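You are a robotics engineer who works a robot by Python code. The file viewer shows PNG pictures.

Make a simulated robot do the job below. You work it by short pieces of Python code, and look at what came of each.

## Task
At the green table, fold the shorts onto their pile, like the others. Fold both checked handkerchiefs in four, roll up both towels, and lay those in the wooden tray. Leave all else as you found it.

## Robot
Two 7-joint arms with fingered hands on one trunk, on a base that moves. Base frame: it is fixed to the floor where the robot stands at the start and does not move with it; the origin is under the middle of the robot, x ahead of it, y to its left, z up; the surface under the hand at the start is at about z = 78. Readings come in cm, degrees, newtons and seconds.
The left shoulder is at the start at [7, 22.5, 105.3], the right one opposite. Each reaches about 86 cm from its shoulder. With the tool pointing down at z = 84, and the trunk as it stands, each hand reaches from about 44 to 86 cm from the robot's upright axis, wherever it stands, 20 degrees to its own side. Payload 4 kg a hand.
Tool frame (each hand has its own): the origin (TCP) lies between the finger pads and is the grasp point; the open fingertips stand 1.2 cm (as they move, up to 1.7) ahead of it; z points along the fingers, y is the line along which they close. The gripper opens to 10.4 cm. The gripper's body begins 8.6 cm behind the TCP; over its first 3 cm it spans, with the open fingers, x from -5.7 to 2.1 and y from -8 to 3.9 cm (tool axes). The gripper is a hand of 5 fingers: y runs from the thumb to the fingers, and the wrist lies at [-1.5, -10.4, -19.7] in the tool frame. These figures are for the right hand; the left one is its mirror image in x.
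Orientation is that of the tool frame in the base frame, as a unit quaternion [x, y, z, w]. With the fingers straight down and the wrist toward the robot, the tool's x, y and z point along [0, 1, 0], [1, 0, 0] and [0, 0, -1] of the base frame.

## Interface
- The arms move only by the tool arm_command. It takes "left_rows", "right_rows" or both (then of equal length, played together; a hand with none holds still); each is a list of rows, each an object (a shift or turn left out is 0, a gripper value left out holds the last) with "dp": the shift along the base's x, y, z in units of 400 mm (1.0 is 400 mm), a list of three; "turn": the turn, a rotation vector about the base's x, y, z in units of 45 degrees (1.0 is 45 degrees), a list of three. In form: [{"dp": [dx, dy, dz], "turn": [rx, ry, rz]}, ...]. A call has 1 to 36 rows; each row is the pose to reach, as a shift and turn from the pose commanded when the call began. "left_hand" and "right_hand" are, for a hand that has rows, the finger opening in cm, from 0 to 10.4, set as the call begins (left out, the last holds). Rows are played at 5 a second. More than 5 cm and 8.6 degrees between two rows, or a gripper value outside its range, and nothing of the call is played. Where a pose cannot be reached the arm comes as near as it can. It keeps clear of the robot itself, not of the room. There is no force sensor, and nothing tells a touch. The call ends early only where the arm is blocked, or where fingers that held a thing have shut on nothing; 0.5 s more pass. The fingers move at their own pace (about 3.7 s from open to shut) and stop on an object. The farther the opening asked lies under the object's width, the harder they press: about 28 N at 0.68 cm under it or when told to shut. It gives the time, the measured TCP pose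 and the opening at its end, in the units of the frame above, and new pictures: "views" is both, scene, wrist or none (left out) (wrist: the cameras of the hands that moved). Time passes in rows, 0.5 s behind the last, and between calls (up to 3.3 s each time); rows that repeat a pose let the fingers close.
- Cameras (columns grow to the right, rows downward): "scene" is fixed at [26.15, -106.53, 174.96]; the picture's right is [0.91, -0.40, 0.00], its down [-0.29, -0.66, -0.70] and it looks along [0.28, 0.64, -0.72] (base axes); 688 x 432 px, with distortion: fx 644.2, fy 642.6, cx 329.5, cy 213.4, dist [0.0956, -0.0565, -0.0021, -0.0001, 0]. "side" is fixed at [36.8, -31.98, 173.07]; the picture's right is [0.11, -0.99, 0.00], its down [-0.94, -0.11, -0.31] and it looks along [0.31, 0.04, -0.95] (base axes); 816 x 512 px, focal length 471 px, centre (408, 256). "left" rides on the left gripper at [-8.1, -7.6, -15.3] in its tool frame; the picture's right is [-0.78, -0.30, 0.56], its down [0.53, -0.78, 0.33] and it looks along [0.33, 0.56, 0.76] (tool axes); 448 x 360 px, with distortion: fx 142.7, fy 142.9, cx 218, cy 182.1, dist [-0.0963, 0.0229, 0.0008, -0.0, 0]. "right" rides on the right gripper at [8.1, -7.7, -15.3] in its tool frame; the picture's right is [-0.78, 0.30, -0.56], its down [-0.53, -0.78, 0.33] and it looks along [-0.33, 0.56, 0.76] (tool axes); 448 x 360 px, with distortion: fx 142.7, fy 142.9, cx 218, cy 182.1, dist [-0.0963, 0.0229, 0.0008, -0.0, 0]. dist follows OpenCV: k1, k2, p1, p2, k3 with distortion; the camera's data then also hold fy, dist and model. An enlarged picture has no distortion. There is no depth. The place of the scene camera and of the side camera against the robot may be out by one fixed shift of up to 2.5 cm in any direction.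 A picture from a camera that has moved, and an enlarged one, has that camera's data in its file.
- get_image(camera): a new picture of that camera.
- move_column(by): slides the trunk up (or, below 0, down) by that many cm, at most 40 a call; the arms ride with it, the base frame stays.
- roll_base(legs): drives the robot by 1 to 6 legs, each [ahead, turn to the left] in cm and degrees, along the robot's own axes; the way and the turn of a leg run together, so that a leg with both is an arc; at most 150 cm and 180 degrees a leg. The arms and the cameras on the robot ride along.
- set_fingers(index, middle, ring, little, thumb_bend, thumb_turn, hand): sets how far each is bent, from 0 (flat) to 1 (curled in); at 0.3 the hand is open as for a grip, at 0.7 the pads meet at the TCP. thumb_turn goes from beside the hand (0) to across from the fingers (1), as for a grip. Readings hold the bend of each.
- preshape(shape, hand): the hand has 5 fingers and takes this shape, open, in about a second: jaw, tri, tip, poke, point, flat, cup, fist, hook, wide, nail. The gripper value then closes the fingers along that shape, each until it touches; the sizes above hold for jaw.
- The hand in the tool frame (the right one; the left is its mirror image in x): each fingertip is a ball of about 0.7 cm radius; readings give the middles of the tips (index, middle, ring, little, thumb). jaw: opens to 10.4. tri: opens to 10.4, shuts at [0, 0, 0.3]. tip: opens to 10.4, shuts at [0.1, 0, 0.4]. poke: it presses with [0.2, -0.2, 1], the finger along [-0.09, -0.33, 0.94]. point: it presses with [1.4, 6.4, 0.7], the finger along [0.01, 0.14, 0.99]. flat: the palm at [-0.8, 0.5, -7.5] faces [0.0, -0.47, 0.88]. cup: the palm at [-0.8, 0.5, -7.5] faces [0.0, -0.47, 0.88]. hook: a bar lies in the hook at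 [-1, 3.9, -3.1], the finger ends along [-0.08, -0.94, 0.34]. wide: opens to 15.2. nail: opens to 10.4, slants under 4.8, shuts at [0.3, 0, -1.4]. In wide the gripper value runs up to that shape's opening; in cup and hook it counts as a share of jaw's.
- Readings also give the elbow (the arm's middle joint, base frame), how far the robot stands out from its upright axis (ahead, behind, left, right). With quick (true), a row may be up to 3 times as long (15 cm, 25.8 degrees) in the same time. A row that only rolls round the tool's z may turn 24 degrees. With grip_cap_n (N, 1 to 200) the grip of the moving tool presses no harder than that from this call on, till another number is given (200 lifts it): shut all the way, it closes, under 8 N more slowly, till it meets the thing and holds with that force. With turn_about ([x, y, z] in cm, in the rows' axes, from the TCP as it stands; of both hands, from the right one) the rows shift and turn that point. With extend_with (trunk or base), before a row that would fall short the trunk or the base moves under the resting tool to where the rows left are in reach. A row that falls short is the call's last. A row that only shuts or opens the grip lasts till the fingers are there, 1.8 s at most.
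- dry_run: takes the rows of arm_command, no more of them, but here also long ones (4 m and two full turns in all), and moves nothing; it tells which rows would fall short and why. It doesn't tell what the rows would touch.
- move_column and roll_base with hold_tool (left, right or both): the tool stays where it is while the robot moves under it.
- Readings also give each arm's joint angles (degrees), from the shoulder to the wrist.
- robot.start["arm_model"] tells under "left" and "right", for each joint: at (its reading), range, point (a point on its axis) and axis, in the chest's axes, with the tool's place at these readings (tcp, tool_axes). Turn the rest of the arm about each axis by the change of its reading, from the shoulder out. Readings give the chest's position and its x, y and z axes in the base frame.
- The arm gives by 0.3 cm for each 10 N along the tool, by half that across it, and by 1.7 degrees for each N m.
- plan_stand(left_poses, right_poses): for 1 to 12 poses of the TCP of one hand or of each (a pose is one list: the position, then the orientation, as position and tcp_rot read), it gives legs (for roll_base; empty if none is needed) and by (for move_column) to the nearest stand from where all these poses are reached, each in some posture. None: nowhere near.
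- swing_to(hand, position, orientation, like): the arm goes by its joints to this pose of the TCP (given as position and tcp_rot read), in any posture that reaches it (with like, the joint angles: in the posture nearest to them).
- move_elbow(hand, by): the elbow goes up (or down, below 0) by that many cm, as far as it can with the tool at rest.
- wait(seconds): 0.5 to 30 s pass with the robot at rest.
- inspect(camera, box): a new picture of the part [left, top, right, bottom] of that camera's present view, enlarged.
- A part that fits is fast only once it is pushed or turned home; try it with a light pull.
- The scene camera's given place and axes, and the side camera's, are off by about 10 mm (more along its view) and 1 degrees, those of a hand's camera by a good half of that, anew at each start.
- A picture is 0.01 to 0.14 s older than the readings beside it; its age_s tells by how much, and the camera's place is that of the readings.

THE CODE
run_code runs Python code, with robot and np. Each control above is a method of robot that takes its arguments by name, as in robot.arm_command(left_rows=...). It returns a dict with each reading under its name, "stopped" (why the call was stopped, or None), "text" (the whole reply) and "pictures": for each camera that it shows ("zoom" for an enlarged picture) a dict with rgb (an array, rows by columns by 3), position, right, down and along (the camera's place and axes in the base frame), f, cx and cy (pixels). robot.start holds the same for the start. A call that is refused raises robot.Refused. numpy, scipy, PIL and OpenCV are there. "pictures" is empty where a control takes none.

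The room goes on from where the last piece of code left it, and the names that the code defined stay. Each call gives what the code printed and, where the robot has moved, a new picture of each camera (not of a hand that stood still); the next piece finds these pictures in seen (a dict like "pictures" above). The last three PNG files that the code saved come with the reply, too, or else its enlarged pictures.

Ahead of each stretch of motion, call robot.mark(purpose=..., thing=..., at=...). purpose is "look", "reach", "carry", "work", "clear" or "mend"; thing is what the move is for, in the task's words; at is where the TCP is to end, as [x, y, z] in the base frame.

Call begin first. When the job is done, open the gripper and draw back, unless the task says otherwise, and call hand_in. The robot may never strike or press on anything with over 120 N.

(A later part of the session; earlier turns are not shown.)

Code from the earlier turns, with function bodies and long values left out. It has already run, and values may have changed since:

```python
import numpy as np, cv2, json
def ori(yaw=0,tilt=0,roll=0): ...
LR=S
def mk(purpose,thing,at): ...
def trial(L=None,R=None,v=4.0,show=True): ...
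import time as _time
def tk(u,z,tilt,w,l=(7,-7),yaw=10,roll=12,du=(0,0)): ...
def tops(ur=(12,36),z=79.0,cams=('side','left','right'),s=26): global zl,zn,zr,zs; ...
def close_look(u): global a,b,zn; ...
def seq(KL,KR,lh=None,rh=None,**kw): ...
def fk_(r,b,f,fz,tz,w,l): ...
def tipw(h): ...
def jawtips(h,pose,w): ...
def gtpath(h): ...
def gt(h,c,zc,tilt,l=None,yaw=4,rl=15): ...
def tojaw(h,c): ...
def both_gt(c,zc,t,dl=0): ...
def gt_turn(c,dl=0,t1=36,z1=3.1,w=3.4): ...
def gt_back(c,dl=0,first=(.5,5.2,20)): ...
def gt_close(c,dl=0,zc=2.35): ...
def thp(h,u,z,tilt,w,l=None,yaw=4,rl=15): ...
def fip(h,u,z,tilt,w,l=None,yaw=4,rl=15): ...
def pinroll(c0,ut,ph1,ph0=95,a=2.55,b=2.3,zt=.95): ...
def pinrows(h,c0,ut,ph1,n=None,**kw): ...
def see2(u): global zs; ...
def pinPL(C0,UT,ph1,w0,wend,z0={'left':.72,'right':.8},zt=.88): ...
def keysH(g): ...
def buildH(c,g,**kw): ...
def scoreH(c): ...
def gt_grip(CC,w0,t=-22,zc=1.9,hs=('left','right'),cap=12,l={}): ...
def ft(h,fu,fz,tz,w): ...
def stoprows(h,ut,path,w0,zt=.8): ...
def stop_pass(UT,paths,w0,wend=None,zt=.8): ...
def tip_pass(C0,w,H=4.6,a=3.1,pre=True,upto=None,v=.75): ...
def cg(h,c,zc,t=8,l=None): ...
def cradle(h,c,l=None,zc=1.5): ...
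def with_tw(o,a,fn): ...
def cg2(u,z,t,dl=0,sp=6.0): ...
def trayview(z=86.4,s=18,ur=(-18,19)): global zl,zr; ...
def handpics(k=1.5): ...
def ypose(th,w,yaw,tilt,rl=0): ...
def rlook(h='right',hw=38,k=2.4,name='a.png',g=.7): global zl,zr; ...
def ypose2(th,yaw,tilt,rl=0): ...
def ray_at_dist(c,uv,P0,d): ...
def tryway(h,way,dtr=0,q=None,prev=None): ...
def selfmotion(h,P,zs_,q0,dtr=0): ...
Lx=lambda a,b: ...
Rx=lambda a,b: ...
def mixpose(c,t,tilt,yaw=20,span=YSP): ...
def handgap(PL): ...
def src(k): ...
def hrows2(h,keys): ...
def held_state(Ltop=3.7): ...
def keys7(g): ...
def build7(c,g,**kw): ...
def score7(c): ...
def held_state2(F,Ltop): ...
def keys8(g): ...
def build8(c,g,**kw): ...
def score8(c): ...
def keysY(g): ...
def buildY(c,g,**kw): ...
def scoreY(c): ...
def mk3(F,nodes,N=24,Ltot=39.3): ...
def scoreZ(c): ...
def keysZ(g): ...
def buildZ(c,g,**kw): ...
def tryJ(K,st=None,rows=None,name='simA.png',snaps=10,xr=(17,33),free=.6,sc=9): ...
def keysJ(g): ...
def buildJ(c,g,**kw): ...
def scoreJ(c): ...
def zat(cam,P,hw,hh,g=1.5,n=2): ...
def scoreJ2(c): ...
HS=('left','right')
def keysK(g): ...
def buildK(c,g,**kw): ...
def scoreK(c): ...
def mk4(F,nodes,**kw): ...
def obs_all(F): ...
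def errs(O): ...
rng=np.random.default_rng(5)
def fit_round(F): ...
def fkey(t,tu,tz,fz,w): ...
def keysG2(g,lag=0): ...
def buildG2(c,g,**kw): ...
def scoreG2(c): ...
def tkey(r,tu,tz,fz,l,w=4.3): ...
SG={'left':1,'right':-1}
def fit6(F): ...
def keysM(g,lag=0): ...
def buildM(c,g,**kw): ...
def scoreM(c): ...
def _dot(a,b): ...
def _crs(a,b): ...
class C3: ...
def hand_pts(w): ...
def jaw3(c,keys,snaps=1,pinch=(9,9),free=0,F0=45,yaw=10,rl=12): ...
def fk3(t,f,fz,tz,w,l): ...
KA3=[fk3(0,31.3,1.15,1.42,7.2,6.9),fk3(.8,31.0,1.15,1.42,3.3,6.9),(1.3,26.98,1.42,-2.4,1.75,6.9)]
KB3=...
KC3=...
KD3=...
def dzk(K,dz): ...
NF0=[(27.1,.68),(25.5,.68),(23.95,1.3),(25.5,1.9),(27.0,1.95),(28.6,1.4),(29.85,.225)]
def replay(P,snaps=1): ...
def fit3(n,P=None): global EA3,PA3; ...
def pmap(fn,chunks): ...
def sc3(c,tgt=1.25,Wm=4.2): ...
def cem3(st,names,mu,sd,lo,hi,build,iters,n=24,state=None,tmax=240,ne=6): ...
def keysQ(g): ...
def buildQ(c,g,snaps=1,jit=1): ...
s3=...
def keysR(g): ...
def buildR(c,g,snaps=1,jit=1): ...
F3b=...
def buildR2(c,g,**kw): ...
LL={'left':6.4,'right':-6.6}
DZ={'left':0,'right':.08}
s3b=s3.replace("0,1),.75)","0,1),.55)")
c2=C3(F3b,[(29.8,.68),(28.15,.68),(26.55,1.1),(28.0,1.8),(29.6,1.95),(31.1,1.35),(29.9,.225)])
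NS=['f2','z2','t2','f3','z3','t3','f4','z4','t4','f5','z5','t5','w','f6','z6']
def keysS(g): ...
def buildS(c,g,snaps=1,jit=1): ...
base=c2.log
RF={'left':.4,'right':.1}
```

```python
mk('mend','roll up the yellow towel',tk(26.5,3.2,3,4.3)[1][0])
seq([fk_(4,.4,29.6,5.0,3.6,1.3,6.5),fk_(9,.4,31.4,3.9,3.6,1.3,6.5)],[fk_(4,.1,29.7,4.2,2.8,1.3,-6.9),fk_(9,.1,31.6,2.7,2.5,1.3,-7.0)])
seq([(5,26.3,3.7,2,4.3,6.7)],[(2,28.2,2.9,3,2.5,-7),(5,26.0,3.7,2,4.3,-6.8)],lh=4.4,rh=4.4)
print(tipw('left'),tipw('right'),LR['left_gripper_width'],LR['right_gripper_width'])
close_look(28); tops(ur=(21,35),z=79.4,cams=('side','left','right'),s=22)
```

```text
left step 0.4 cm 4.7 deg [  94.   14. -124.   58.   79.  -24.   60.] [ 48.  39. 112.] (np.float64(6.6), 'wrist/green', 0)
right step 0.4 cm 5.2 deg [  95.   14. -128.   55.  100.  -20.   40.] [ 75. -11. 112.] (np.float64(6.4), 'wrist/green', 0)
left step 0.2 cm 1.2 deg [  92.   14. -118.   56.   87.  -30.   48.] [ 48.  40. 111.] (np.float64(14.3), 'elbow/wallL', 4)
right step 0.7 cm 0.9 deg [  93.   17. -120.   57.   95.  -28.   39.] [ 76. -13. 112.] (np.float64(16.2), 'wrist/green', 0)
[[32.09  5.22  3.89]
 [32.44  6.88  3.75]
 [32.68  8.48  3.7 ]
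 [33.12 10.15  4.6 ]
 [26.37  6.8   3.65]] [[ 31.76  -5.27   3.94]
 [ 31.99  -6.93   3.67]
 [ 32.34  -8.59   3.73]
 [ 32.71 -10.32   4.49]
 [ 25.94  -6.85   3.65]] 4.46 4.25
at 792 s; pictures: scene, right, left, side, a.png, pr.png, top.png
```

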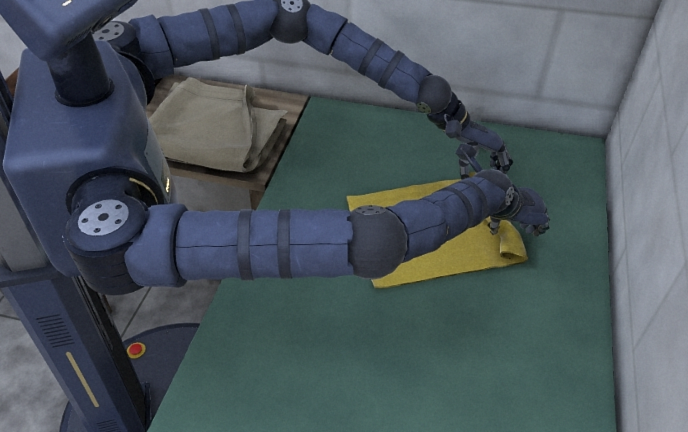

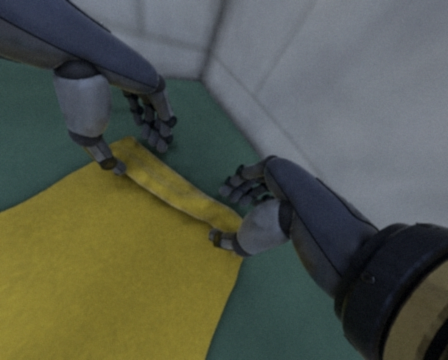

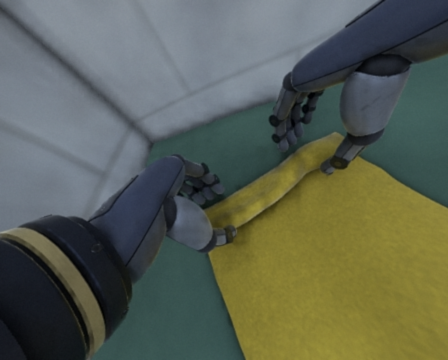

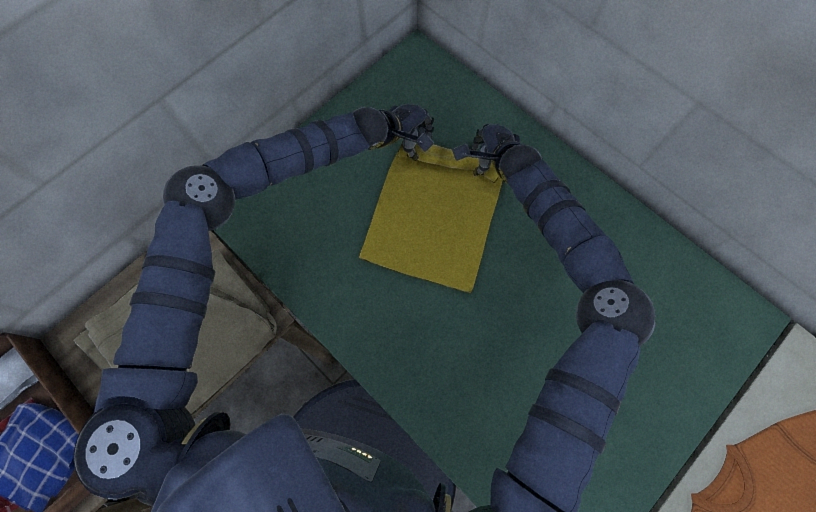

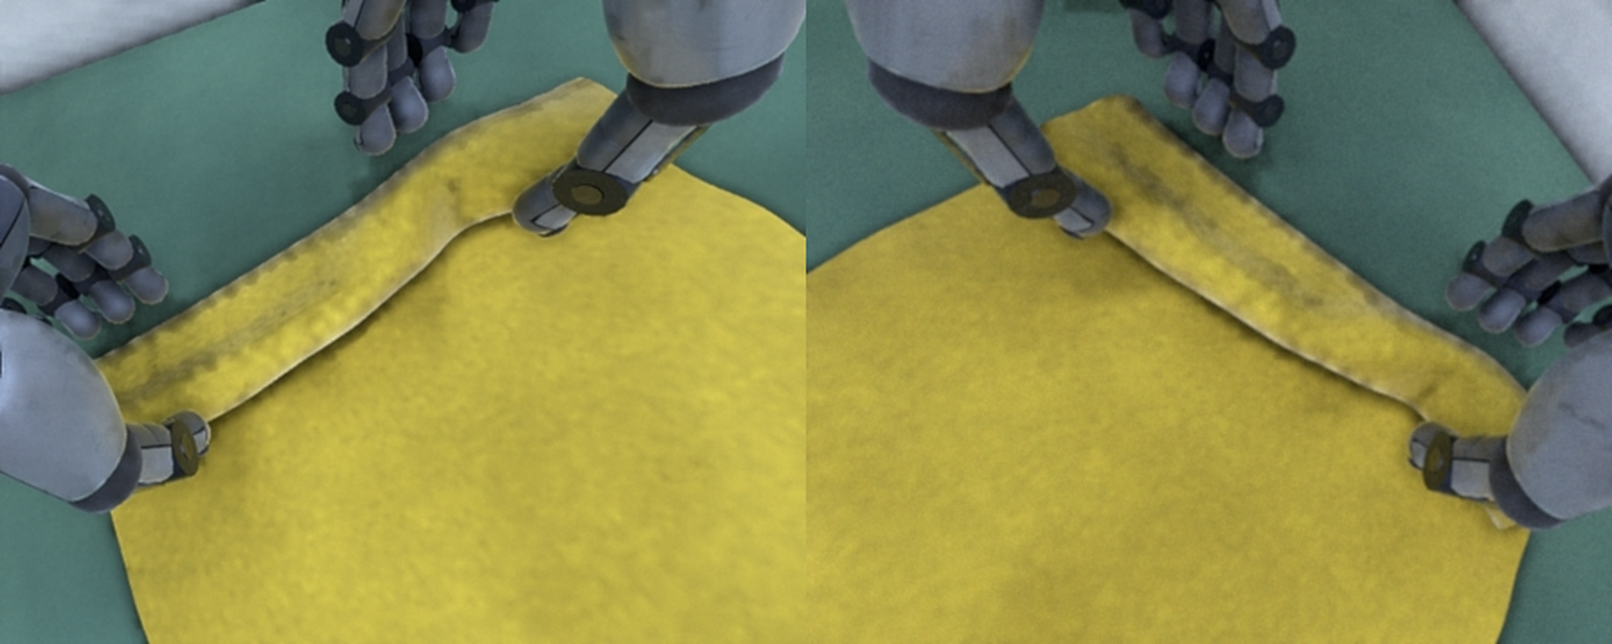

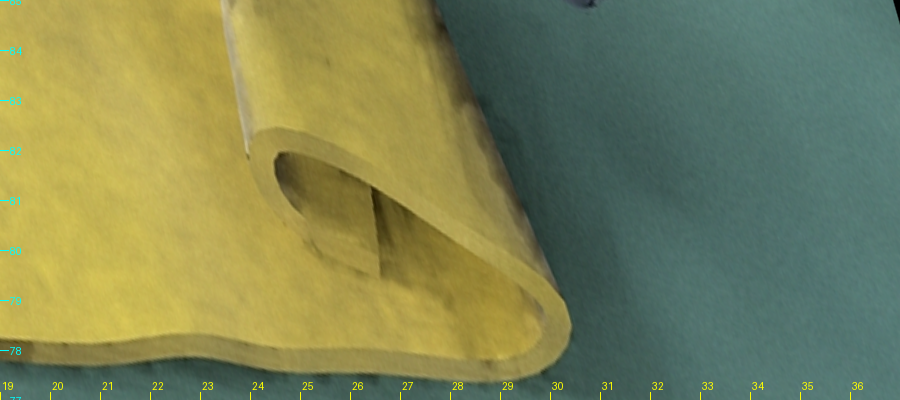

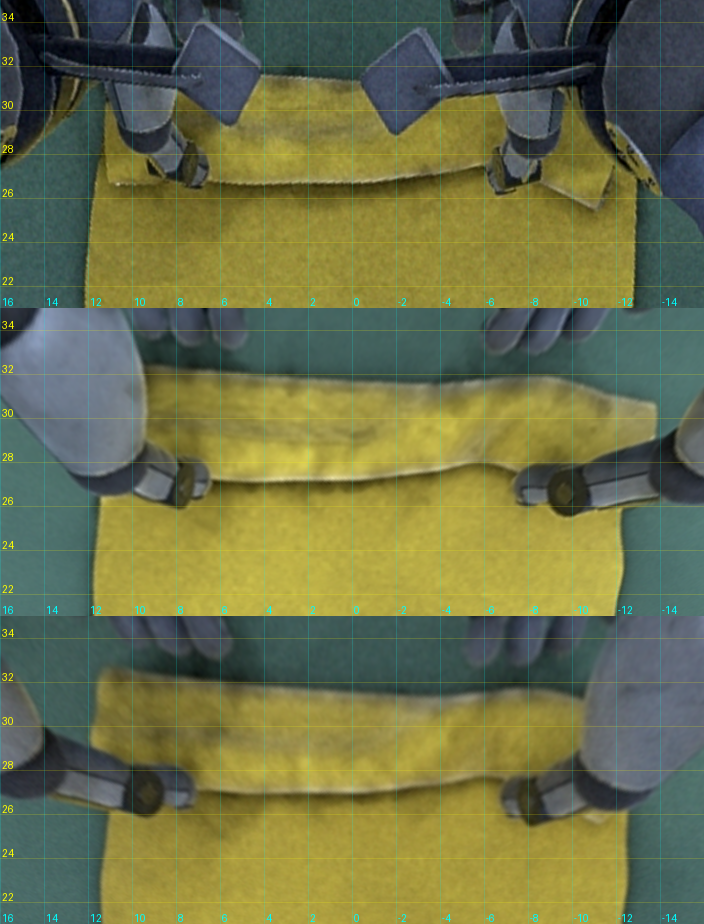

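```python
KE3=[(0,26.8,1.33,.5,4.3,8.2),(.2,26.35,2.5,-2,4.3,8),(.4,27.2,3.2,-5,4.3,7),(.7,27.65,1.95,-6.4,4.3,6.5),(.8,27.65,1.95,-6.4,4.3,6.5)]
KF3=[KE3[-1][:0]+(0,)+KE3[-1][1:],fk3(.7,31.1,1.2,1.7,1.3,6.5),fk3(.95,31.1,1.2,1.7,1.3,6.5)]
def replay(P,snaps=1):
    F=P[:,:7].copy(); F[:,5]=np.exp(F[:,5]); dz=P[:,7]; c=C3(F,NF0); c.run(.2); c.log=[]; E=[]; g=lambda v,m,s_:np.minimum(((v-m)/s_)**2,9)
    jaw3(c,dzk(KA3,dz),snaps,pinch=(.8,9),F0=300); tn,a,b,h,_=c.dims(); E.append(g(a[:,0],26.2,.5)+g(b[:,0],29.95,.4)+g(a[:,7],25.0,.7)+g(c.x[1,:,-4:,7].min(1),10.3,.6)+g(h[:,7],3.6,.6)+g(a[:,4],28,1.))
    jaw3(c,dzk(KB3,dz),snaps,pinch=(0,9),F0=300); tn,a,b,h,_=c.dims(); E.append(g(a[:,0],24.6,.5)+g(b[:,0],28.8,.5)+g(a[:,7],23.3,.7)+g(b[:,7],28.8,.5))
    jaw3(c,KC3,snaps); tn,a,b,h,_=c.dims(); E.append(g(a[:,0],24.1,.5)+g(b[:,0],29.6,.6)+g(a[:,7],23.1,.6)+g(b[:,7],29.9,.5)+g(h[:,7],1.9,.5)+g(tn.mean(1),362,25))
    jaw3(c,dzk(KD3,dz),snaps); tn,a,b,h,_=c.dims(); E.append(g(a[:,0],26.4,.4)+g(b[:,0],31.6,.4)+g(a[:,7],26.8,.6)+g(b[:,7],31.6,.5)+g(h[:,7],2.2,.4)+g(h[:,0],2.2,.5)+g(tn.mean(1),362,25))
    jaw3(c,KE3,snaps); tn,a,b,h,_=c.dims(); E.append(g(a[:,0],26.4,.4)+g(b[:,0],31.6,.4)+g(h[:,7],2.6,.5))
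    jaw3(c,KF3,snaps,pinch=(0,9),F0=400); tn,a,b,h,_=c.dims(); E.append(g(a[:,0],26.2,.5)+g(b[:,0],30.4,.4)+g(b[:,7],30.1,.5)+g(h[:,7],3.8,.7)+g(c.x[1,:,-5:,7].min(1),10.2,.6))
    return c,np.nan_to_num(np.array(E).T,nan=99)
lo3=np.array([1.3,.15,.5,.0,.35,np.log(.02),.2,-.35]); hi3=np.array([2.7,1.1,1.8,.6,1.0,np.log(1.0),1.6,.05]); PP=[]; EE=[]; t0=_time.time()
def fit3(n,P=None,top=16,sg=.7):
    global PA3,EA3
    if P is None:
        k=np.argsort(EA3.sum(1))[:top]; P=np.clip(PA3[rng.choice(k,n)]+(sg*PA3[k].std(0)+.03*(hi3-lo3))*rng.standard_normal((n,8)),lo3,hi3)
    E=np.vstack(pmap(lambda p:replay(p)[1],[P[:n//2],P[n//2:]])); PP.append(P); EE.append(E); PA3=np.vstack(PP); EA3=np.vstack(EE); print(round(_time.time()-t0),np.sort(E.sum(1))[:5].round(1))
for _ in range(2): fit3(100,rng.uniform(lo3,hi3,(100,8)))
while _time.time()-t0<230: fit3(80)
k=np.argsort(EA3.sum(1))
for b in k[:20]: print(PA3[b].round(2),EA3[b].round(1))
c,E=replay(PA3[k[:8]],2); c.draw('simA.png',sc=9)
```

```text
26 [65.1 65.7 72.7 74.3 74.8]
54 [61.3 63.4 63.7 72.4 73.8]
76 [60.5 72.6 72.8 73.5 73.6]
98 [65.5 73.  74.9 75.  75.3]
121 [61.5 67.2 67.6 71.2 72.7]
143 [63.7 65.6 65.6 67.4 68.3]
164 [67.9 70.7 71.1 73.4 73.8]
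185 [65.  67.2 68.5 69.8 69.8]
208 [58.3 64.3 65.1 67.5 68. ]
230 [64.7 65.6 67.7 69.4 72.3]
252 [70.1 70.2 73.4 74.3 75.9]
[ 1.3   0.95  1.17  0.09  0.54 -1.5   0.57 -0.27] [12.   3.8  4.   6.4  4.2 28.1]
[ 2.24  0.75  1.29  0.25  0.53 -2.1   0.53 -0.35] [ 7.9  2.1 21.3  9.9  4.4 14.9]
[ 2.13  0.9   1.33  0.21  0.72 -2.15  0.98 -0.31] [11.1  3.  19.3  5.6  2.8 19.5]
[ 1.59  0.83  1.39  0.    0.57 -0.91  0.35 -0.17] [14.2  1.9  3.6  7.3  7.1 27.3]
[ 1.82  0.77  1.66  0.02  0.82 -0.5   0.87 -0.12] [ 9.8  4.1  6.   6.7  6.6 30.2]
[ 1.54  0.89  1.29  0.    0.73 -0.47  0.53 -0.24] [17.   2.4  5.5  6.8  6.5 25.5]
[ 2.04  0.46  0.7   0.06  0.77 -1.64  0.91 -0.32] [ 8.4  1.9  6.5  6.5  4.7 35.6]
[ 2.46  0.15  0.5   0.17  0.35 -3.91  0.2  -0.2 ] [ 8.5  1.2 19.4 17.2  9.7  8.4]
[ 2.27  0.15  0.5   0.46  0.35 -3.91  0.29 -0.18] [10.   0.9 19.1 18.6 10.5  5.6]
[ 1.95  0.41  0.5   0.    0.63 -2.57  1.6  -0.35] [ 7.9  1.   7.8  6.5  5.1 36.6]
[ 2.51  0.61  0.57  0.18  0.9  -0.19  0.51 -0.2 ] [12.8  2.9 23.5  2.8  2.2 20.9]
[ 1.98  0.76  1.26  0.43  0.98 -1.36  0.44 -0.33] [ 8.3  2.7 19.9  2.7  2.3 29.3]
[ 2.28  0.61  1.26  0.24  0.46 -1.51  0.32 -0.21] [ 9.4  2.6 21.2  6.2  4.  22. ]
[ 2.17  0.59  1.23  0.26  0.49 -1.41  0.28 -0.28] [ 8.9  2.5 21.2  2.2  2.6 28.2]
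[ 2.57  0.15  0.5   0.12  0.38 -3.91  0.37 -0.21] [ 9.   1.7 17.4 10.4  4.8 22.2]
[ 2.47  0.15  0.5   0.    0.65 -3.91  0.34 -0.33] [ 8.5  3.7  4.7  5.5  7.6 35.7]
[ 1.31  0.7   0.89  0.08  0.97 -2.69  1.55 -0.23] [12.3  1.2  3.3  7.3  5.2 36.4]
[ 2.31  0.62  1.33  0.24  0.49 -1.92  0.2  -0.33] [ 7.7  2.  22.3  7.9  4.3 23.1]
[ 2.7   0.84  0.56  0.1   0.94 -0.58  0.65 -0.19] [12.7  3.  24.2  5.8  3.4 18.2]
[ 2.16  0.52  1.12  0.36  0.71 -1.17  0.3  -0.32] [ 9.7  2.7 23.3  6.6  3.7 21.3]
at 792 s; pictures: simA.png
```

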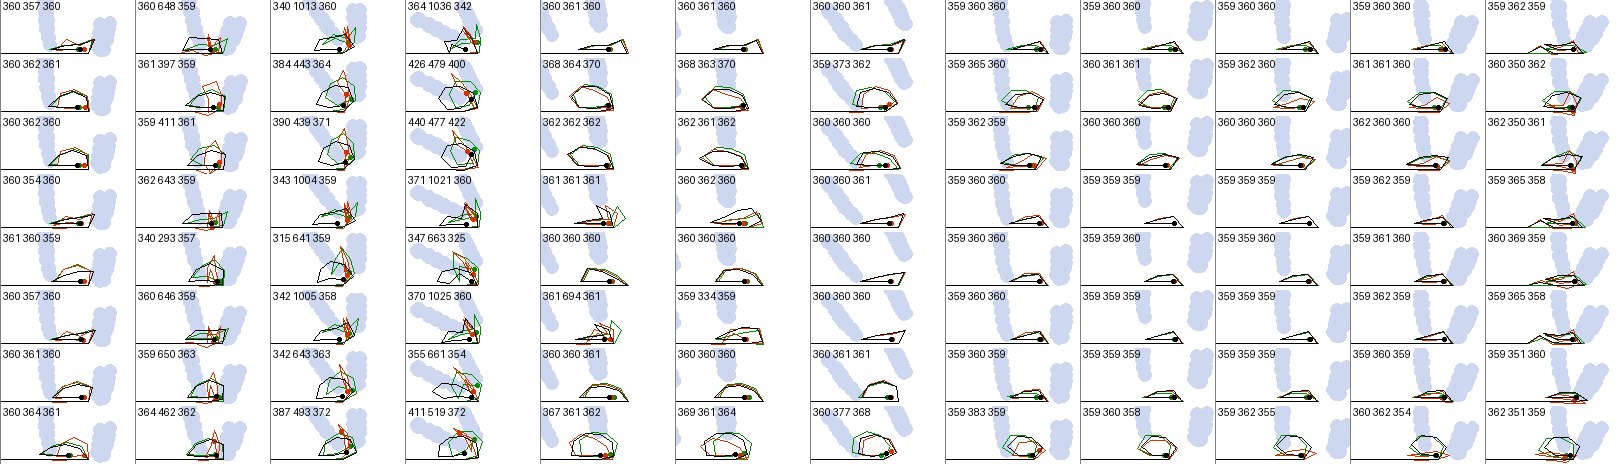

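```python
NC3=[(29.8,.68),(28.15,.68),(26.55,1.1),(28.0,1.8),(29.6,1.95),(31.1,1.35),(29.9,.225)]
KG3=[fk3(0,31.1,1.2,1.7,1.3,6.5),fk3(.35,30.9,3.3,2.7,1.3,6.55),fk3(.7,29.7,4.7,3.1,1.3,6.65),fk3(1.0,27.9,4.95,3.0,1.3,6.7)]
def replay2(P,snaps=1,dt=5e-4,lift=False):
    F=P[:,:7].copy(); F[:,5]=np.exp(F[:,5]); c=C3(F,NC3,dt=dt); g=lambda v,m,s_:np.minimum(((v-m)/s_)**2,9); E=[]
    jaw3(c,[(0,25.4,1.1,.5,5.5,8.2),(.2,25.7,1.1,.5,6,8.2)],1); c.run(.1); c.wv[:]=99; c.log=[]
    jaw3(c,[(0,27.6,3.0,-6.4,4.3,6.5),(.25,27.65,1.95,-6.4,4.3,6.5),(.35,27.65,1.95,-6.4,4.3,6.5)],1); tn,a,b,h,_=c.dims(); E.append(g(a[:,0],26.4,.4)+g(b[:,0],31.6,.4)+g(h[:,7],2.6,.5))
    jaw3(c,KF3,snaps,pinch=(0,9),F0=1000); tn,a,b,h,_=c.dims(); E.append(g(a[:,0],26.2,.5)+g(b[:,0],30.4,.4)+g(b[:,7],30.1,.5)+g(h[:,7],3.8,.7)+g(c.x[1,:,-5:,7].min(1),10.2,.6)+g(c.x[2,:,1:6,7].max(1),1.2,.4))
    O=np.c_[a[:,0],b[:,0],a[:,7],b[:,7],h[:,7],c.x[1,:,-5:,7].min(1),c.x[2,:,1:6,7].max(1),c.wv]
    if lift: jaw3(c,KG3,snaps,pinch=(0,9),F0=1000)
    return c,np.nan_to_num(np.array(E).T,nan=99),O
lo3=np.array([1.4,.15,.5,.0,.2,np.log(.005),.2,-.35]); hi3=np.array([2.7,1.1,1.8,.6,.9,np.log(1.0),1.6,.05]); t0=_time.time(); PB=rng.uniform(lo3,hi3,(400,8))
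rs=[r for i in range(0,400,100) for r in pmap(lambda p:replay2(p)[1:],[PB[i:i+50],PB[i+50:i+100]])]; EB=np.vstack([r[0] for r in rs]); OB=np.vstack([r[1] for r in rs]); k=np.argsort(EB.sum(1)); print(_time.time()-t0)
for b in k[:18]: print(PB[b,:7].round(2),EB[b].round(1),OB[b].round(1))
c,E,O=replay2(PB[k[:8]],3,lift=True); c.draw('simA.png',sc=12)
```

```text
52.474494218826294
[ 2.62  0.4   1.24  0.1   0.21 -0.95  0.89] [ 1.5 17.1] [26.7 30.8 26.5 30.5  2.5 12.1  0.6  0.6]
[ 2.26  0.98  0.74  0.37  0.63 -4.81  0.32] [ 1.8 18.2] [26.1 30.3 26.3 30.8  2.  11.3  0.2  0.6]
[ 2.35  0.96  0.87  0.12  0.85 -3.48  0.99] [ 1.7 18.5] [26.4 30.5 26.1 30.6  2.6 11.9  0.2  0.6]
[ 1.97  0.96  0.76  0.03  0.67 -4.21  0.26] [ 6.8 14. ] [26.2 30.2 26.1 30.   2.9 11.7  0.2  0.6]
[ 1.94  0.78  0.66  0.43  0.72 -4.53  0.88] [ 2.4 18.6] [26.  30.3 26.2 30.8  1.9 11.2  0.2  0.6]
[ 2.6   0.73  1.68  0.16  0.63 -3.37  1.28] [ 1.7 20.4] [26.3 30.6 26.3 30.9  2.5 11.9  0.2  0.6]
[ 2.4   1.01  1.64  0.21  0.22 -4.34  1.47] [ 1.8 20.4] [26.3 30.5 26.2 30.9  2.3 11.8  0.2  0.6]
[ 2.62  0.87  1.59  0.23  0.36 -2.83  0.32] [ 1.7 20.8] [26.4 30.8 26.  30.7  2.3 11.8  0.2  0.6]
[ 2.41  1.01  1.25  0.32  0.53 -5.02  0.42] [ 1.8 20.7] [26.2 30.7 26.4 31.1  2.2 11.5  0.2  0.6]
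[ 2.1   0.54  0.66  0.33  0.39 -2.18  0.71] [ 2.  20.5] [26.5 31.1 26.2 30.7  2.5 11.8  0.3  0.6]
[ 2.14  1.07  1.66  0.4   0.64 -3.82  1.51] [ 1.9 20.6] [26.3 30.6 26.1 30.9  2.3 11.8  0.2  0.6]
[ 1.43  0.78  0.76  0.21  0.71 -4.24  1.24] [ 6.8 15.7] [26.4 30.1 26.1 30.1  2.9 11.8  0.2  0.6]
[ 2.47  1.08  0.81  0.55  0.75 -5.19  1.04] [ 1.7 20.8] [26.2 30.6 26.3 31.   2.2 11.7  0.2  0.6]
[ 2.67  0.32  0.51  0.47  0.68 -3.93  1.04] [ 1.6 21.2] [26.3 30.7 26.3 31.   2.3 11.8  0.2  0.6]
[ 2.32  0.92  1.44  0.36  0.36 -3.38  1.59] [ 1.8 21.1] [26.3 30.7 26.1 30.8  2.3 11.9  0.2  0.6]
[ 2.31  1.1   1.36  0.44  0.3  -4.12  0.79] [ 1.8 21.1] [26.2 30.7 26.2 30.9  2.2 11.8  0.2  0.6]
[ 2.46  0.37  1.3   0.09  0.21 -1.48  1.44] [ 6.1 17.1] [26.7 30.8 26.6 30.6  2.4 12.1  0.7  0.6]
[ 2.58  0.79  1.01  0.19  0.74 -5.04  0.88] [ 1.7 21.5] [26.2 30.5 26.3 31.   2.2 11.8  0.2  0.6]
at 792 s; pictures: simA.png
```

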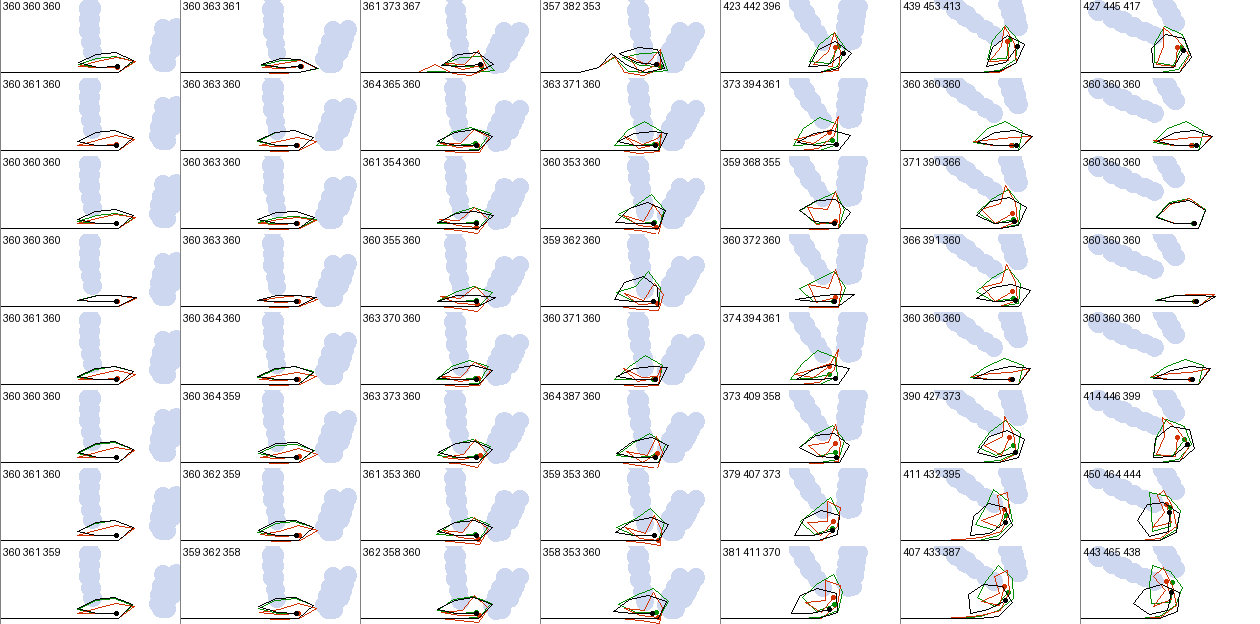

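```python
F3c=np.array([[1.55,.26,1.5,.09,.6,.35,.35],[1.75,.45,1.3,.2,.6,.2,.5],[1.9,.6,1.1,.3,.5,.1,.7],[2.15,.65,.85,.35,.5,.15,.5],[1.85,.3,1.2,.3,.4,.05,.8],[2.24,.75,1.29,.3,.53,.12,.53],[2.04,.46,.7,.15,.5,.2,.9],[1.6,.83,1.39,.05,.57,.4,.5],[2.4,.4,1.24,.3,.3,.4,.9],[2.0,.3,.7,.3,.35,.03,.5]])
c4=C3(F3c,NC3,dt=8e-4); jaw3(c4,[(0,25.3,1.1,.5,6,5.5),(.5,26.6,1.1,.5,6,5.5),(.6,26.6,1.1,.5,6,5.5)],1); c4.run(.4); c4.wv[:]=99; print(np.round(c4.dims()[1:4],1)[:,:,[0,4,7]].transpose(1,0,2).reshape(10,-1))
NT=['l','tu','tz','tl','w0','a','w1','f2','z2','t2','f3','z3','t3','f4','z4','t4','f5','z5','t5','w','f6','z6']
def keysT(g):
    l=g['l']; w=g['w1']; tl=g['tl']; r=np.radians(tl); tz=np.maximum(g['tz'],1.1-(g['w0']+1.5)*np.sin(r))
    return [(0,g['tu'],tz+1.3,tl,g['w0'],l),(.2,g['tu'],tz,tl,g['w0'],l),(.6,g['tu']+g['a']*np.cos(r),tz+g['a']*np.sin(r),tl,w,l),fk3(.95,g['f2'],g['z2'],g['t2'],w,l),fk3(1.3,g['f3'],g['z3'],g['t3'],w,l),fk3(1.65,g['f4'],g['z4'],g['t4'],w,l),fk3(2.1,g['f5'],g['z5'],g['t5'],g['w'],l),fk3(2.45,g['f6'],g['z6'],2.25,g['w'],l)]
def buildT(c,g,snaps=1,jit=1):
    g=dict(g); du=rng.uniform(-.35,.35,c.B)*jit; dz=rng.uniform(-.12,.12,c.B)*jit; g['tu']=g['tu']+du; g['tz']=g['tz']+dz
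    for k in '23456': g['f'+k]=g['f'+k]+du
    for k in '23456': g['z'+k]=g['z'+k]+dz; g['t'+k]=g.get('t'+k,0)+dz
    jaw3(c,keysT(g),snaps); s1=sc3(c); c.run(.3); return (s1+sc3(c))/2+.15*(np.minimum(c.dims()[3],3).mean(1)-2.5)
loT=[5.5,25.5,1.2,-10,2,-.5,1.1,26,1,1.2,23,1.5,1.3,21,1.5,1.6,20,1.6,1.9,3.2,18,1.8]; hiT=[10.3,30,2.4,10,6,2.5,3.5,33,5,4,32,6,5,31,6,4.5,30,5,3.2,5.2,28,4.6]
sdT=[.8,.5,.15,2,.3,.4,.3,.6,.5,.2,.7,.4,.25,.7,.4,.2,.7,.35,.15,.3,.8,.3]
ta=cem3(c4,NT,[7.3,27.6,1.7,-6,3.6,.5,1.7,30.2,2.7,1.6,27.4,4.0,1.7,25.9,2.8,2.0,25.7,2.9,2.3,4.5,22.5,2.3],sdT,loT,hiT,buildT,20,n=24,tmax=250)
```

```text
[[26.9 26.9 26.9 31.7 31.7 31.7  1.5  1.5  1.4]
 [27.  26.9 26.8 31.7 31.7 31.7  1.5  1.5  1.3]
 [26.9 26.8 26.6 31.7 31.7 31.6  1.4  1.4  1.3]
 [27.1 27.  26.8 31.7 31.7 31.7  1.7  1.7  1.5]
 [26.9 26.8 26.6 31.7 31.7 31.7  1.4  1.4  1.3]
 [27.1 27.  26.7 31.7 31.7 31.7  1.7  1.7  1.5]
 [27.  26.9 26.7 31.7 31.7 31.7  1.5  1.4  1.3]
 [27.2 27.  26.8 31.7 31.7 31.7  1.6  1.5  1.3]
 [27.2 27.2 27.  31.7 31.7 31.7  1.8  1.8  1.8]
 [26.8 26.8 26.7 31.7 31.7 31.7  1.4  1.4  1.3]]
-0.03/0.09/-0.21 -0.12/0.08/-0.18 -0.03/0.23/-0.16 -0.14/0.12/-0.18 -0.13/0.23/-0.12 -0.02/0.06/-0.13 -0.07/0.11/-0.09 0.05/0.22/-0.12 
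{'l': 7.0, 'tu': 27.3, 'tz': 1.45, 'tl': -4.87, 'w0': 3.81, 'a': 0.4, 'w1': 1.34, 'f2': 29.37, 'z2': 2.58, 't2': 1.26, 'f3': 27.35, 'z3': 3.62, 't3': 1.7, 'f4': 26.09, 'z4': 2.76, 't4': 1.9, 'f5': 25.26, 'z5': 3.13, 't5': 2.26, 'w': 4.41, 'f6': 22.55, 'z6': 2.42}
at 792 s; pictures: none, as the robot has not moved
```

```python
ta=cem3(c4,NT,ta['mu'],sdT,loT,hiT,buildT,20,n=24,state=ta,tmax=240)
c=c4.take(range(10)); print(buildT(c,dict(zip(NT,ta['mu'])),snaps=10,jit=0).round(2)); c.draw('simA.png',sc=10); print(np.round(keysT(dict(zip(NT,ta['mu']))),2))
```

```text
0.34/0.41/-0.05 0.26/0.26/-0.01 0.09/0.25/-0.01 0.09/0.39/0.08 0.24/0.36/0.10 0.27/0.35/0.11 0.36/0.46/0.23 
{'l': 6.85, 'tu': 27.54, 'tz': 1.36, 'tl': -3.66, 'w0': 4.07, 'a': 0.94, 'w1': 1.16, 'f2': 29.29, 'z2': 2.64, 't2': 1.29, 'f3': 27.31, 'z3': 3.83, 't3': 2.02, 'f4': 25.49, 'z4': 2.59, 't4': 1.76, 'f5': 25.42, 'z5': 3.15, 't5': 2.42, 'w': 4.3, 'f6': 22.38, 'z6': 2.1}
[-0.22 -0.2   0.82  1.04 -0.17  1.13 -0.27  1.05 -0.32 -0.2 ]
[[ 0.   27.54  2.76 -3.66  4.07  6.85]
 [ 0.2  27.54  1.46 -3.66  4.07  6.85]
 [ 0.6  28.47  1.4  -3.66  1.16  6.85]
 [ 0.95 27.    1.29 30.6   1.16  6.85]
 [ 1.3  25.36  2.02 42.81  1.16  6.85]
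 [ 1.65 22.96  1.76 18.07  1.16  6.85]
 [ 2.1  19.66  2.42  7.24  4.3   6.85]
 [ 2.45 16.58  2.25 -1.46  4.3   6.85]]
at 792 s; pictures: simA.png
```

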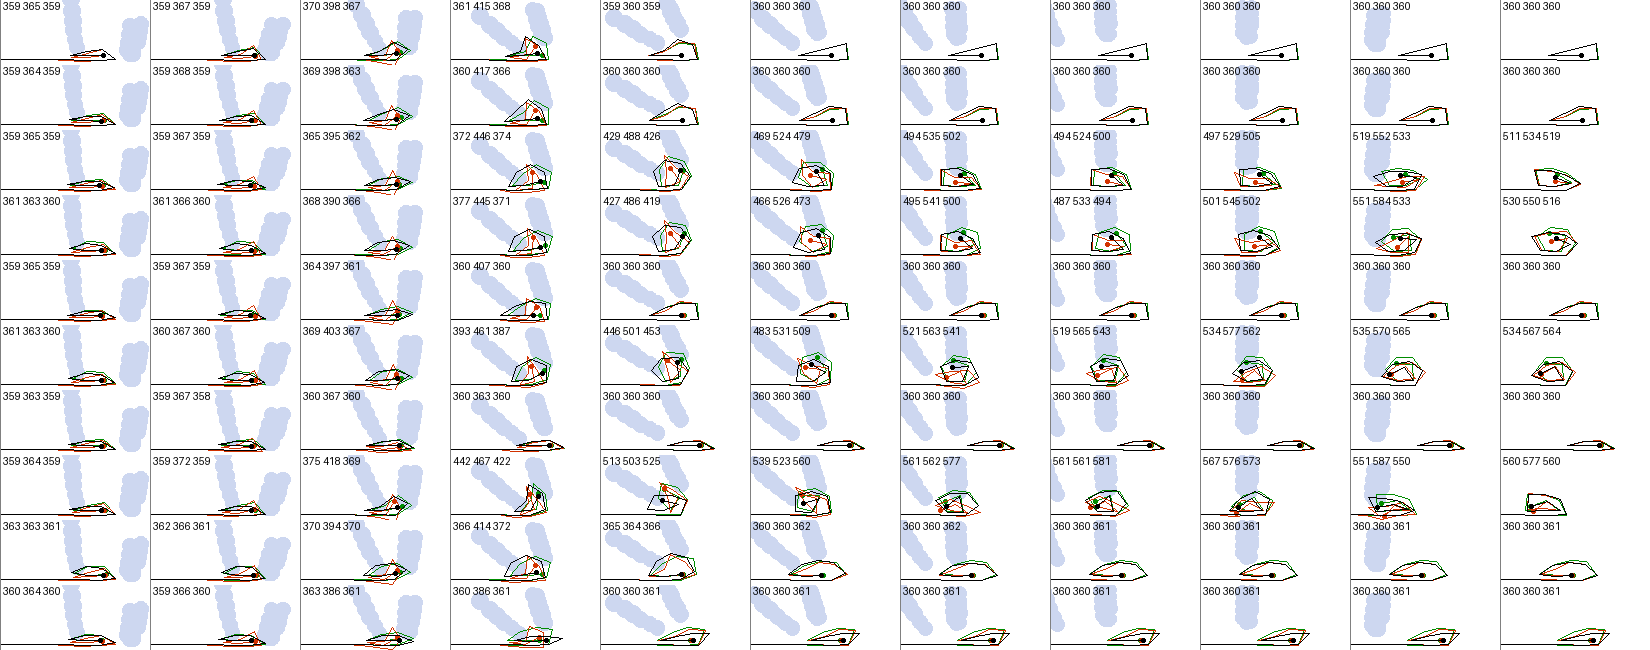

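```python
s3c=s3b.replace("tg=np.arange(-30,61.)","tg=np.arange(-60,61.)").replace("np.clip(Vt[2]+30,0,89.99)","np.clip(Vt[2]+60,0,119.99)").replace("-.5,.76)","-.7,.73)"); exec(s3c)
def fkt(t,f,fz,tl,w,l): r=np.radians(tl); return (t,f-(w+1.5)*np.cos(r),fz-(w+1.5)*np.sin(r),tl,w,l)
_R=lambda tl:ori(10,tl,12)
def zlow(tl,w):
    "how far the lowest fingertip lies under the nominal finger point"
    out=[]
    for t_,w_ in zip(np.atleast_1d(tl),np.broadcast_to(w,np.atleast_1d(tl).shape)):
        R=_R(t_); S=hand_pts(np.array([w_]))[0][:,0]; z=(R@S)[2]; out.append(z[0]+(w_+1.5)*np.sin(np.radians(t_))-z[6:].min())
    return np.array(out)
print([(t,zlow(t,1.3).round(2),zlow(t,4).round(2)) for t in (0,-10,-20,-30,-40)])
TG=np.arange(-45,15,5.); ZL={w:zlow(TG,w) for w in (1.3,4.)}
NU=['l','tl0','f0','w0','tl1','f1','h1','f2','z2','t2','f3','z3','t3','f4','z4','t4','f5','z5','t5','w','f6','z6']
def keysU(g):
    l=g['l']; w=1.3; z0=.76+np.interp(g['tl0'],TG,ZL[4.]); z1=.76+g['h1']+np.interp(g['tl1'],TG,ZL[1.3]); k1=fkt(.2,g['f0'],z0,g['tl0'],g['w0'],l); k1=k1[:2]+(np.maximum(k1[2],1.3),)+k1[3:]; k2=fkt(.65,g['f1'],z1,g['tl1'],w,l); k2=k2[:2]+(np.maximum(k2[2],1.3),)+k2[3:]
    return [(0,k1[1],k1[2]+1.2)+k1[3:],k1,k2,fk3(1.0,g['f2'],g['z2'],g['t2'],w,l),fk3(1.35,g['f3'],g['z3'],g['t3'],w,l),fk3(1.65,g['f4'],g['z4'],g['t4'],w,l),fk3(2.05,g['f5'],g['z5'],g['t5'],g['w'],l),fk3(2.35,g['f6'],g['z6'],2.25,g['w'],l)]
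def buildU(c,g,snaps=1,jit=1):
    g=dict(g); du=rng.uniform(-.35,.35,c.B)*jit; dz=rng.uniform(-.12,.12,c.B)*jit; g['h1']=g['h1']+np.abs(dz)
    for k in '0123456': g['f'+k]=g['f'+k]+du
    for k in '23456': g['z'+k]=g['z'+k]+dz; g['t'+k]=g.get('t'+k,0)+dz
    jaw3(c,keysU(g),snaps,pinch=(.2,1.65),F0=500); s1=sc3(c); c.run(.25); return (s1+sc3(c))/2+.15*(np.minimum(c.dims()[3],3).mean(1)-2.5)
sdU=[.7,3,.3,.4,3,.5,.1,.6,.5,.2,.7,.4,.25,.7,.4,.2,.7,.35,.15,.3,.8,.3]
loU=[5.5,-10,32.3,2,-10,29,0,26,1,1.2,23,1.5,1.3,21,1.5,1.6,20,1.6,1.9,3.2,18,1.8]; hiU=[10.3,5,34,5.5,10,32.5,1.2,33,5,4,32,6,5,31,6,4.5,30,5,3.2,5.2,28,4.6]
muU=[6.8,-6,32.7,3.6,-7,31.0,.05,29.9,2.6,1.7,26.9,4.1,2.0,25.55,2.6,2.0,25.6,3.05,2.3,4.6,22,2.1]
loV=list(loU); loV[1]=loV[4]=-38; muV=list(muU); muV[1]=-25; muV[4]=-32; muV[3]=2.8; muV[5]=30.7; muV[7:10]=[30,2.3,2.3]
Pq=np.array([muU,muV]+[np.where(np.arange(22)==5,f_,m_) for m_ in (muU,muV) for f_ in (30.2,31.4)])
def evq(P): c=c4.take(np.tile(np.arange(10),len(P))); return buildU(c,dict(zip(NU,np.repeat(P,10,0).T)),jit=0).reshape(len(P),-1)
print(np.vstack(pmap(evq,[Pq[:3],Pq[3:]])).round(1))
ub=cem3(c4,NU,muV,sdU,loV,hiU,buildU,20,n=20,tmax=225,ne=5)
c=c4.take(range(10)); print(buildU(c,dict(zip(NU,ub['mu'])),snaps=10,jit=0).round(2)); c.draw('simA.png',sc=10)
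```

```text
[(0, array([0.35]), array([0.35])), (-10, array([0.32]), array([0.31])), (-20, array([0.3]), array([0.28])), (-30, array([0.32]), array([0.29])), (-40, array([0.34]), array([0.3]))]
[[ 0.5  0.8  1.2  1.1  0.5  1.1 -0.3  1.2  1.1 -0.3]
 [-0.5 -0.4 -0.3 -0.2 -0.4 -0.  -0.3 -0.1 -0.2 -0.2]
 [ 0.6  0.8  1.2  1.1  0.8  1.1 -0.3 -0.6  1.1 -0.2]
 [ 0.5  0.8  1.2  1.1  0.5  1.1 -0.3  1.2  0.8 -0.3]
 [-1.  -0.3 -0.2 -0.2 -0.4  0.7 -0.3 -1.  -0.2 -0.2]
 [-0.6 -0.5 -0.3 -0.  -0.5 -0.1 -0.3  0.9 -0.3 -0.3]]
-0.26/-0.21/-0.32 -0.11/-0.11/-0.27 -0.22/-0.20/-0.28 -0.22/-0.13/-0.26 -0.22/-0.08/-0.22 -0.09/0.04/-0.18 -0.27/-0.11/-0.21 -0.12/0.04/-0.13 
{'l': 6.77, 'tl0': -22.05, 'f0': 32.6, 'w0': 3.26, 'tl1': -30.82, 'f1': 30.22, 'h1': 0.12, 'f2': 30.09, 'z2': 3.07, 't2': 2.62, 'f3': 27.23, 'z3': 4.28, 't3': 1.81, 'f4': 24.93, 'z4': 2.51, 't4': 2.23, 'f5': 26.27, 'z5': 3.07, 't5': 2.22, 'w': 4.57, 'f6': 22.64, 'z6': 2.21}
[-0.3  -0.17  0.49  0.6  -0.24  0.78 -0.3   1.26 -0.14 -0.3 ]
at 792 s; pictures: simA.png
```

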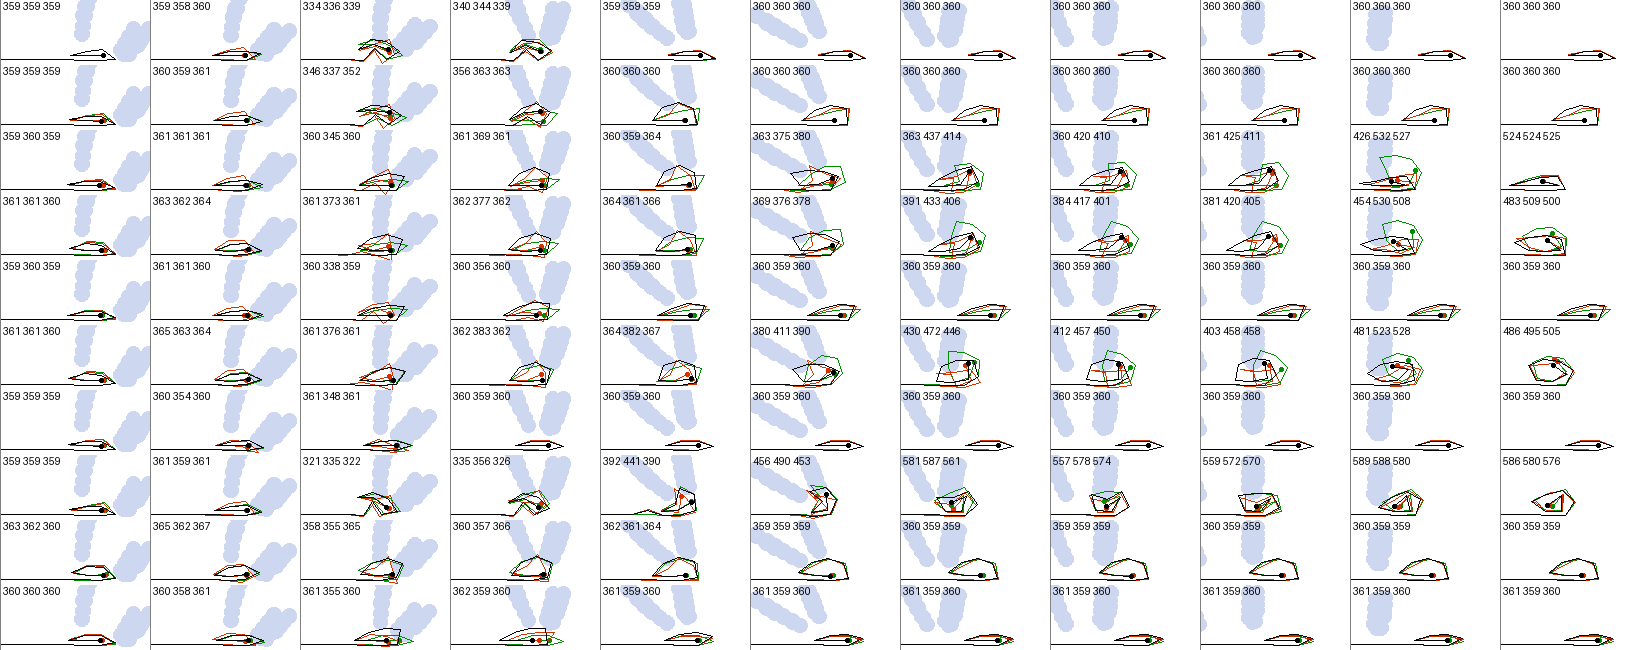

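```python
ua={'mu':np.array(muU),'sd':np.array(sdU)*.6}
ua=cem3(c4,NU,muU,sdU,loU,hiU,buildU,20,n=20,state=ua,tmax=245,ne=5)
```

```text
0.70/0.75/0.53 0.72/0.80/0.62 0.74/0.79/0.66 0.77/0.81/0.65 0.78/0.79/0.70 0.80/0.87/0.74 0.80/0.83/0.75 0.81/0.86/0.76 
{'l': 6.54, 'tl0': -3.8, 'f0': 32.67, 'w0': 3.68, 'tl1': -5.68, 'f1': 31.29, 'h1': 0.01, 'f2': 30.08, 'z2': 2.84, 't2': 1.64, 'f3': 26.95, 'z3': 4.3, 't3': 2.15, 'f4': 25.97, 'z4': 3.3, 't4': 1.83, 'f5': 24.68, 'z5': 3.0, 't5': 2.3, 'w': 4.5, 'f6': 22.5, 'z6': 2.11}
at 792 s; pictures: none, as the robot has not moved
```

```python
ua=cem3(c4,NU,muU,sdU,loU,hiU,buildU,20,n=20,state=ua,tmax=200,ne=5)
gU=dict(zip(NU,ua['mu'])); c=c4.take(range(10)); print(buildU(c,gU,snaps=12,jit=0).round(2)); c.draw('simA.png',sc=9,xr=(20,34)); print(np.round(keysU(gU),2))
c=c4.take(range(10)); jaw3(c,keysU(gU)[:3]+[(.8,)+keysU(gU)[2][1:]],1,pinch=(.2,9),F0=500); print(c.wv.round(2),c.fth.round()); print(c.S[:,0,[0,6,10,14]].T.round(2))
```

```text
0.80/0.85/0.77 0.78/0.87/0.78 0.78/0.82/0.77 0.83/0.84/0.77 0.83/0.91/0.80 0.83/0.93/0.81 0.84/0.96/0.80 0.82/0.95/0.80 
{'l': 6.45, 'tl0': -3.18, 'f0': 32.67, 'w0': 3.52, 'tl1': -4.39, 'f1': 31.51, 'h1': 0.01, 'f2': 30.08, 'z2': 2.73, 't2': 1.51, 'f3': 27.25, 'z3': 4.57, 't3': 2.31, 'f4': 25.81, 'z4': 3.08, 't4': 1.79, 'f5': 25.02, 'z5': 3.17, 't5': 2.4, 'w': 4.67, 'f6': 22.4, 'z6': 2.03}
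[ 0.67  1.19  1.22  1.19  0.79  1.17 -0.09  1.22  1.13 -0.68]
[[ 0.   27.65  2.57 -3.18  3.52  6.45]
 [ 0.2  27.65  1.37 -3.18  3.52  6.45]
 [ 0.65 28.72  1.32 -4.39  1.3   6.45]
 [ 1.   27.56  1.51 25.68  1.3   6.45]
 [ 1.35 25.34  2.31 46.89  1.3   6.45]
 [ 1.65 23.32  1.79 27.46  1.3   6.45]
 [ 2.05 18.89  2.4   7.13  4.67  6.45]
 [ 2.35 16.23  2.25 -2.04  4.67  6.45]]
[0.87 0.9  0.98 0.99 0.93 0.99 0.97 0.92 0.98 0.95] [102. 108. 113. 128.  99. 117. 126. 120. 123. 111.]
[[28.98  6.4   1.3 ]
 [31.1   5.38  1.21]
 [31.41  7.    0.78]
 [31.83  8.65  0.82]]
at 792 s; pictures: simA.png
```

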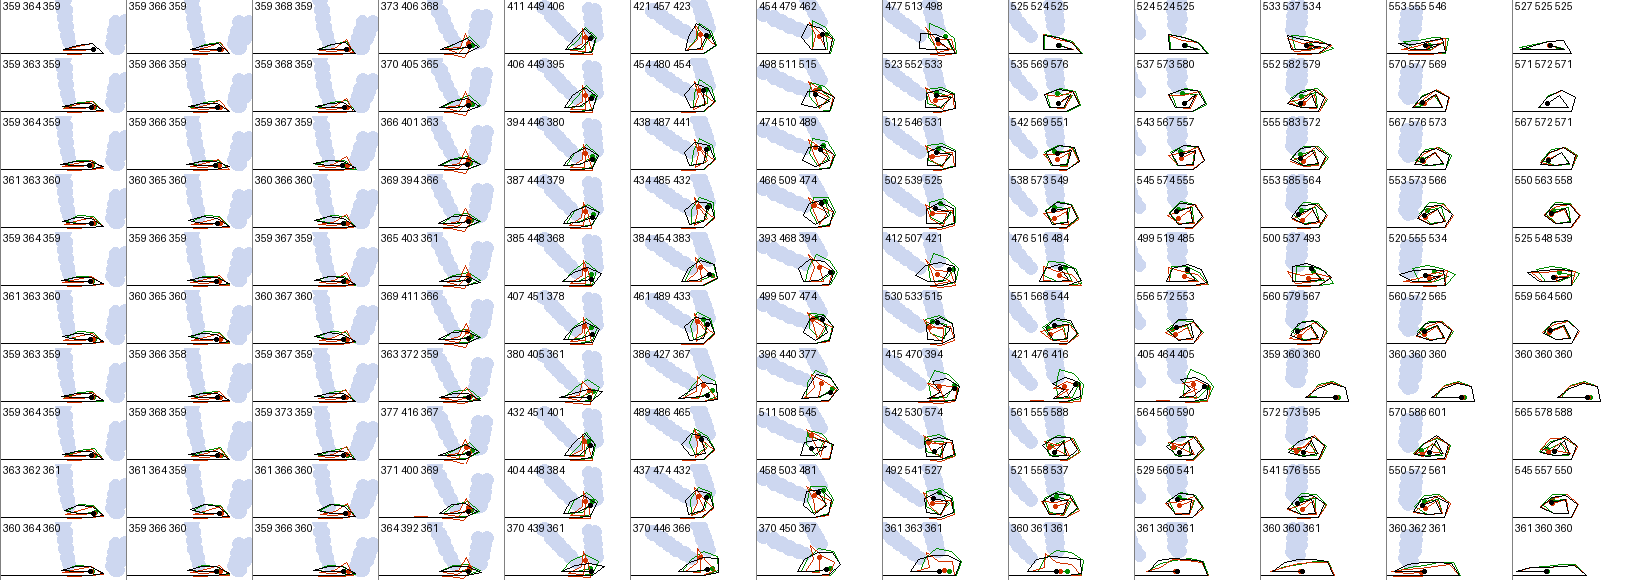

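```python
RF={'left':.25,'right':.05}; LL={'left':6.5,'right':-7.1}; DZ={'left':0,'right':.04}
K1={h:[(2,27.3+RF[h],3.0,-3,4.3,LL[h]),(5,27.65+RF[h],1.58+DZ[h],-5.8,4.3,LL[h])] for h in HS}
K2={h:[fk_(6,RF[h],31.45,.82+DZ[h],1.35+DZ[h],1.3,LL[h]),fk_(7,RF[h],31.45,.82+DZ[h],1.35+DZ[h],1.3,LL[h])] for h in HS}
ok=trial(*[[tk(*K[h][-1][1:5],l=(LL[h],LL[h]))[i] for K in (K1,K2)] for i,h in enumerate(HS)],v=.6)
if ok:
    mk('work','roll up the yellow towel',tk(28.7,1.35,-11,1.3)[1][0])
    seq(K1['left'],K1['right']); print(tipw('left'),tipw('right'))
    seq(K2['left'],K2['right'],lh=1.0,rh=1.0)
    print(tipw('left'),tipw('right'),LR['left_gripper_width'],LR['right_gripper_width'])
    close_look(29); tops(ur=(22,36),z=79.6,cams=('side','left','right'),s=22)
```

```text
7 rows: every row is in reach
    left [  82.    0. -104.   20.  107.  -48.   11.] [ 52.  33. 106.] (np.float64(14.7), 'elbow/wallL', 0)
    right [  83.    3. -105.   21.  112.  -49.    5.] [ 72.  -5. 106.] (np.float64(14.9), 'wrist/wallB', 6)
left step 0.9 cm 2.5 deg [  84.    5. -107.   31.  103.  -42.   20.] [ 51.  35. 107.] (np.float64(15.4), 'elbow/wallL', 0)
right step 1.0 cm 2.5 deg [  85.    8. -109.   32.  109.  -42.   12.] [ 74.  -8. 107.] (np.float64(15.9), 'wrist/wallB', 4)
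[[33.6   4.86  1.03]
 [33.97  6.51  0.88]
 [34.26  8.11  0.84]
 [34.84  9.74  1.71]
 [27.94  6.58  1.56]] [[ 33.4   -5.5    1.08]
 [ 33.65  -7.15   0.81]
 [ 34.06  -8.8    0.87]
 [ 34.58 -10.5    1.62]
 [ 27.63  -7.17   1.59]]
left step 0.2 cm 0.8 deg [  82.    0. -103.   20.  106.  -49.   11.] [ 52.  32. 106.] (np.float64(16.2), 'cam/green', 1)
right step 0.2 cm 0.8 deg [  83.    3. -104.   21.  111.  -49.    5.] [ 72.  -5. 106.] (np.float64(14.9), 'wrist/wallB', 4)
[[31.4   5.39  1.23]
 [31.79  7.09  0.94]
 [31.59  8.78  0.81]
 [32.24 10.5   1.71]
 [29.64  6.48  1.56]] [[ 30.84  -6.1    1.14]
 [ 31.27  -7.66   0.71]
 [ 31.2   -9.44   0.82]
 [ 31.63 -11.05   1.71]
 [ 29.11  -6.84   1.58]] 0.83 0.65
at 796 s; pictures: scene, right, left, side, a.png, pr.png, top.png
```

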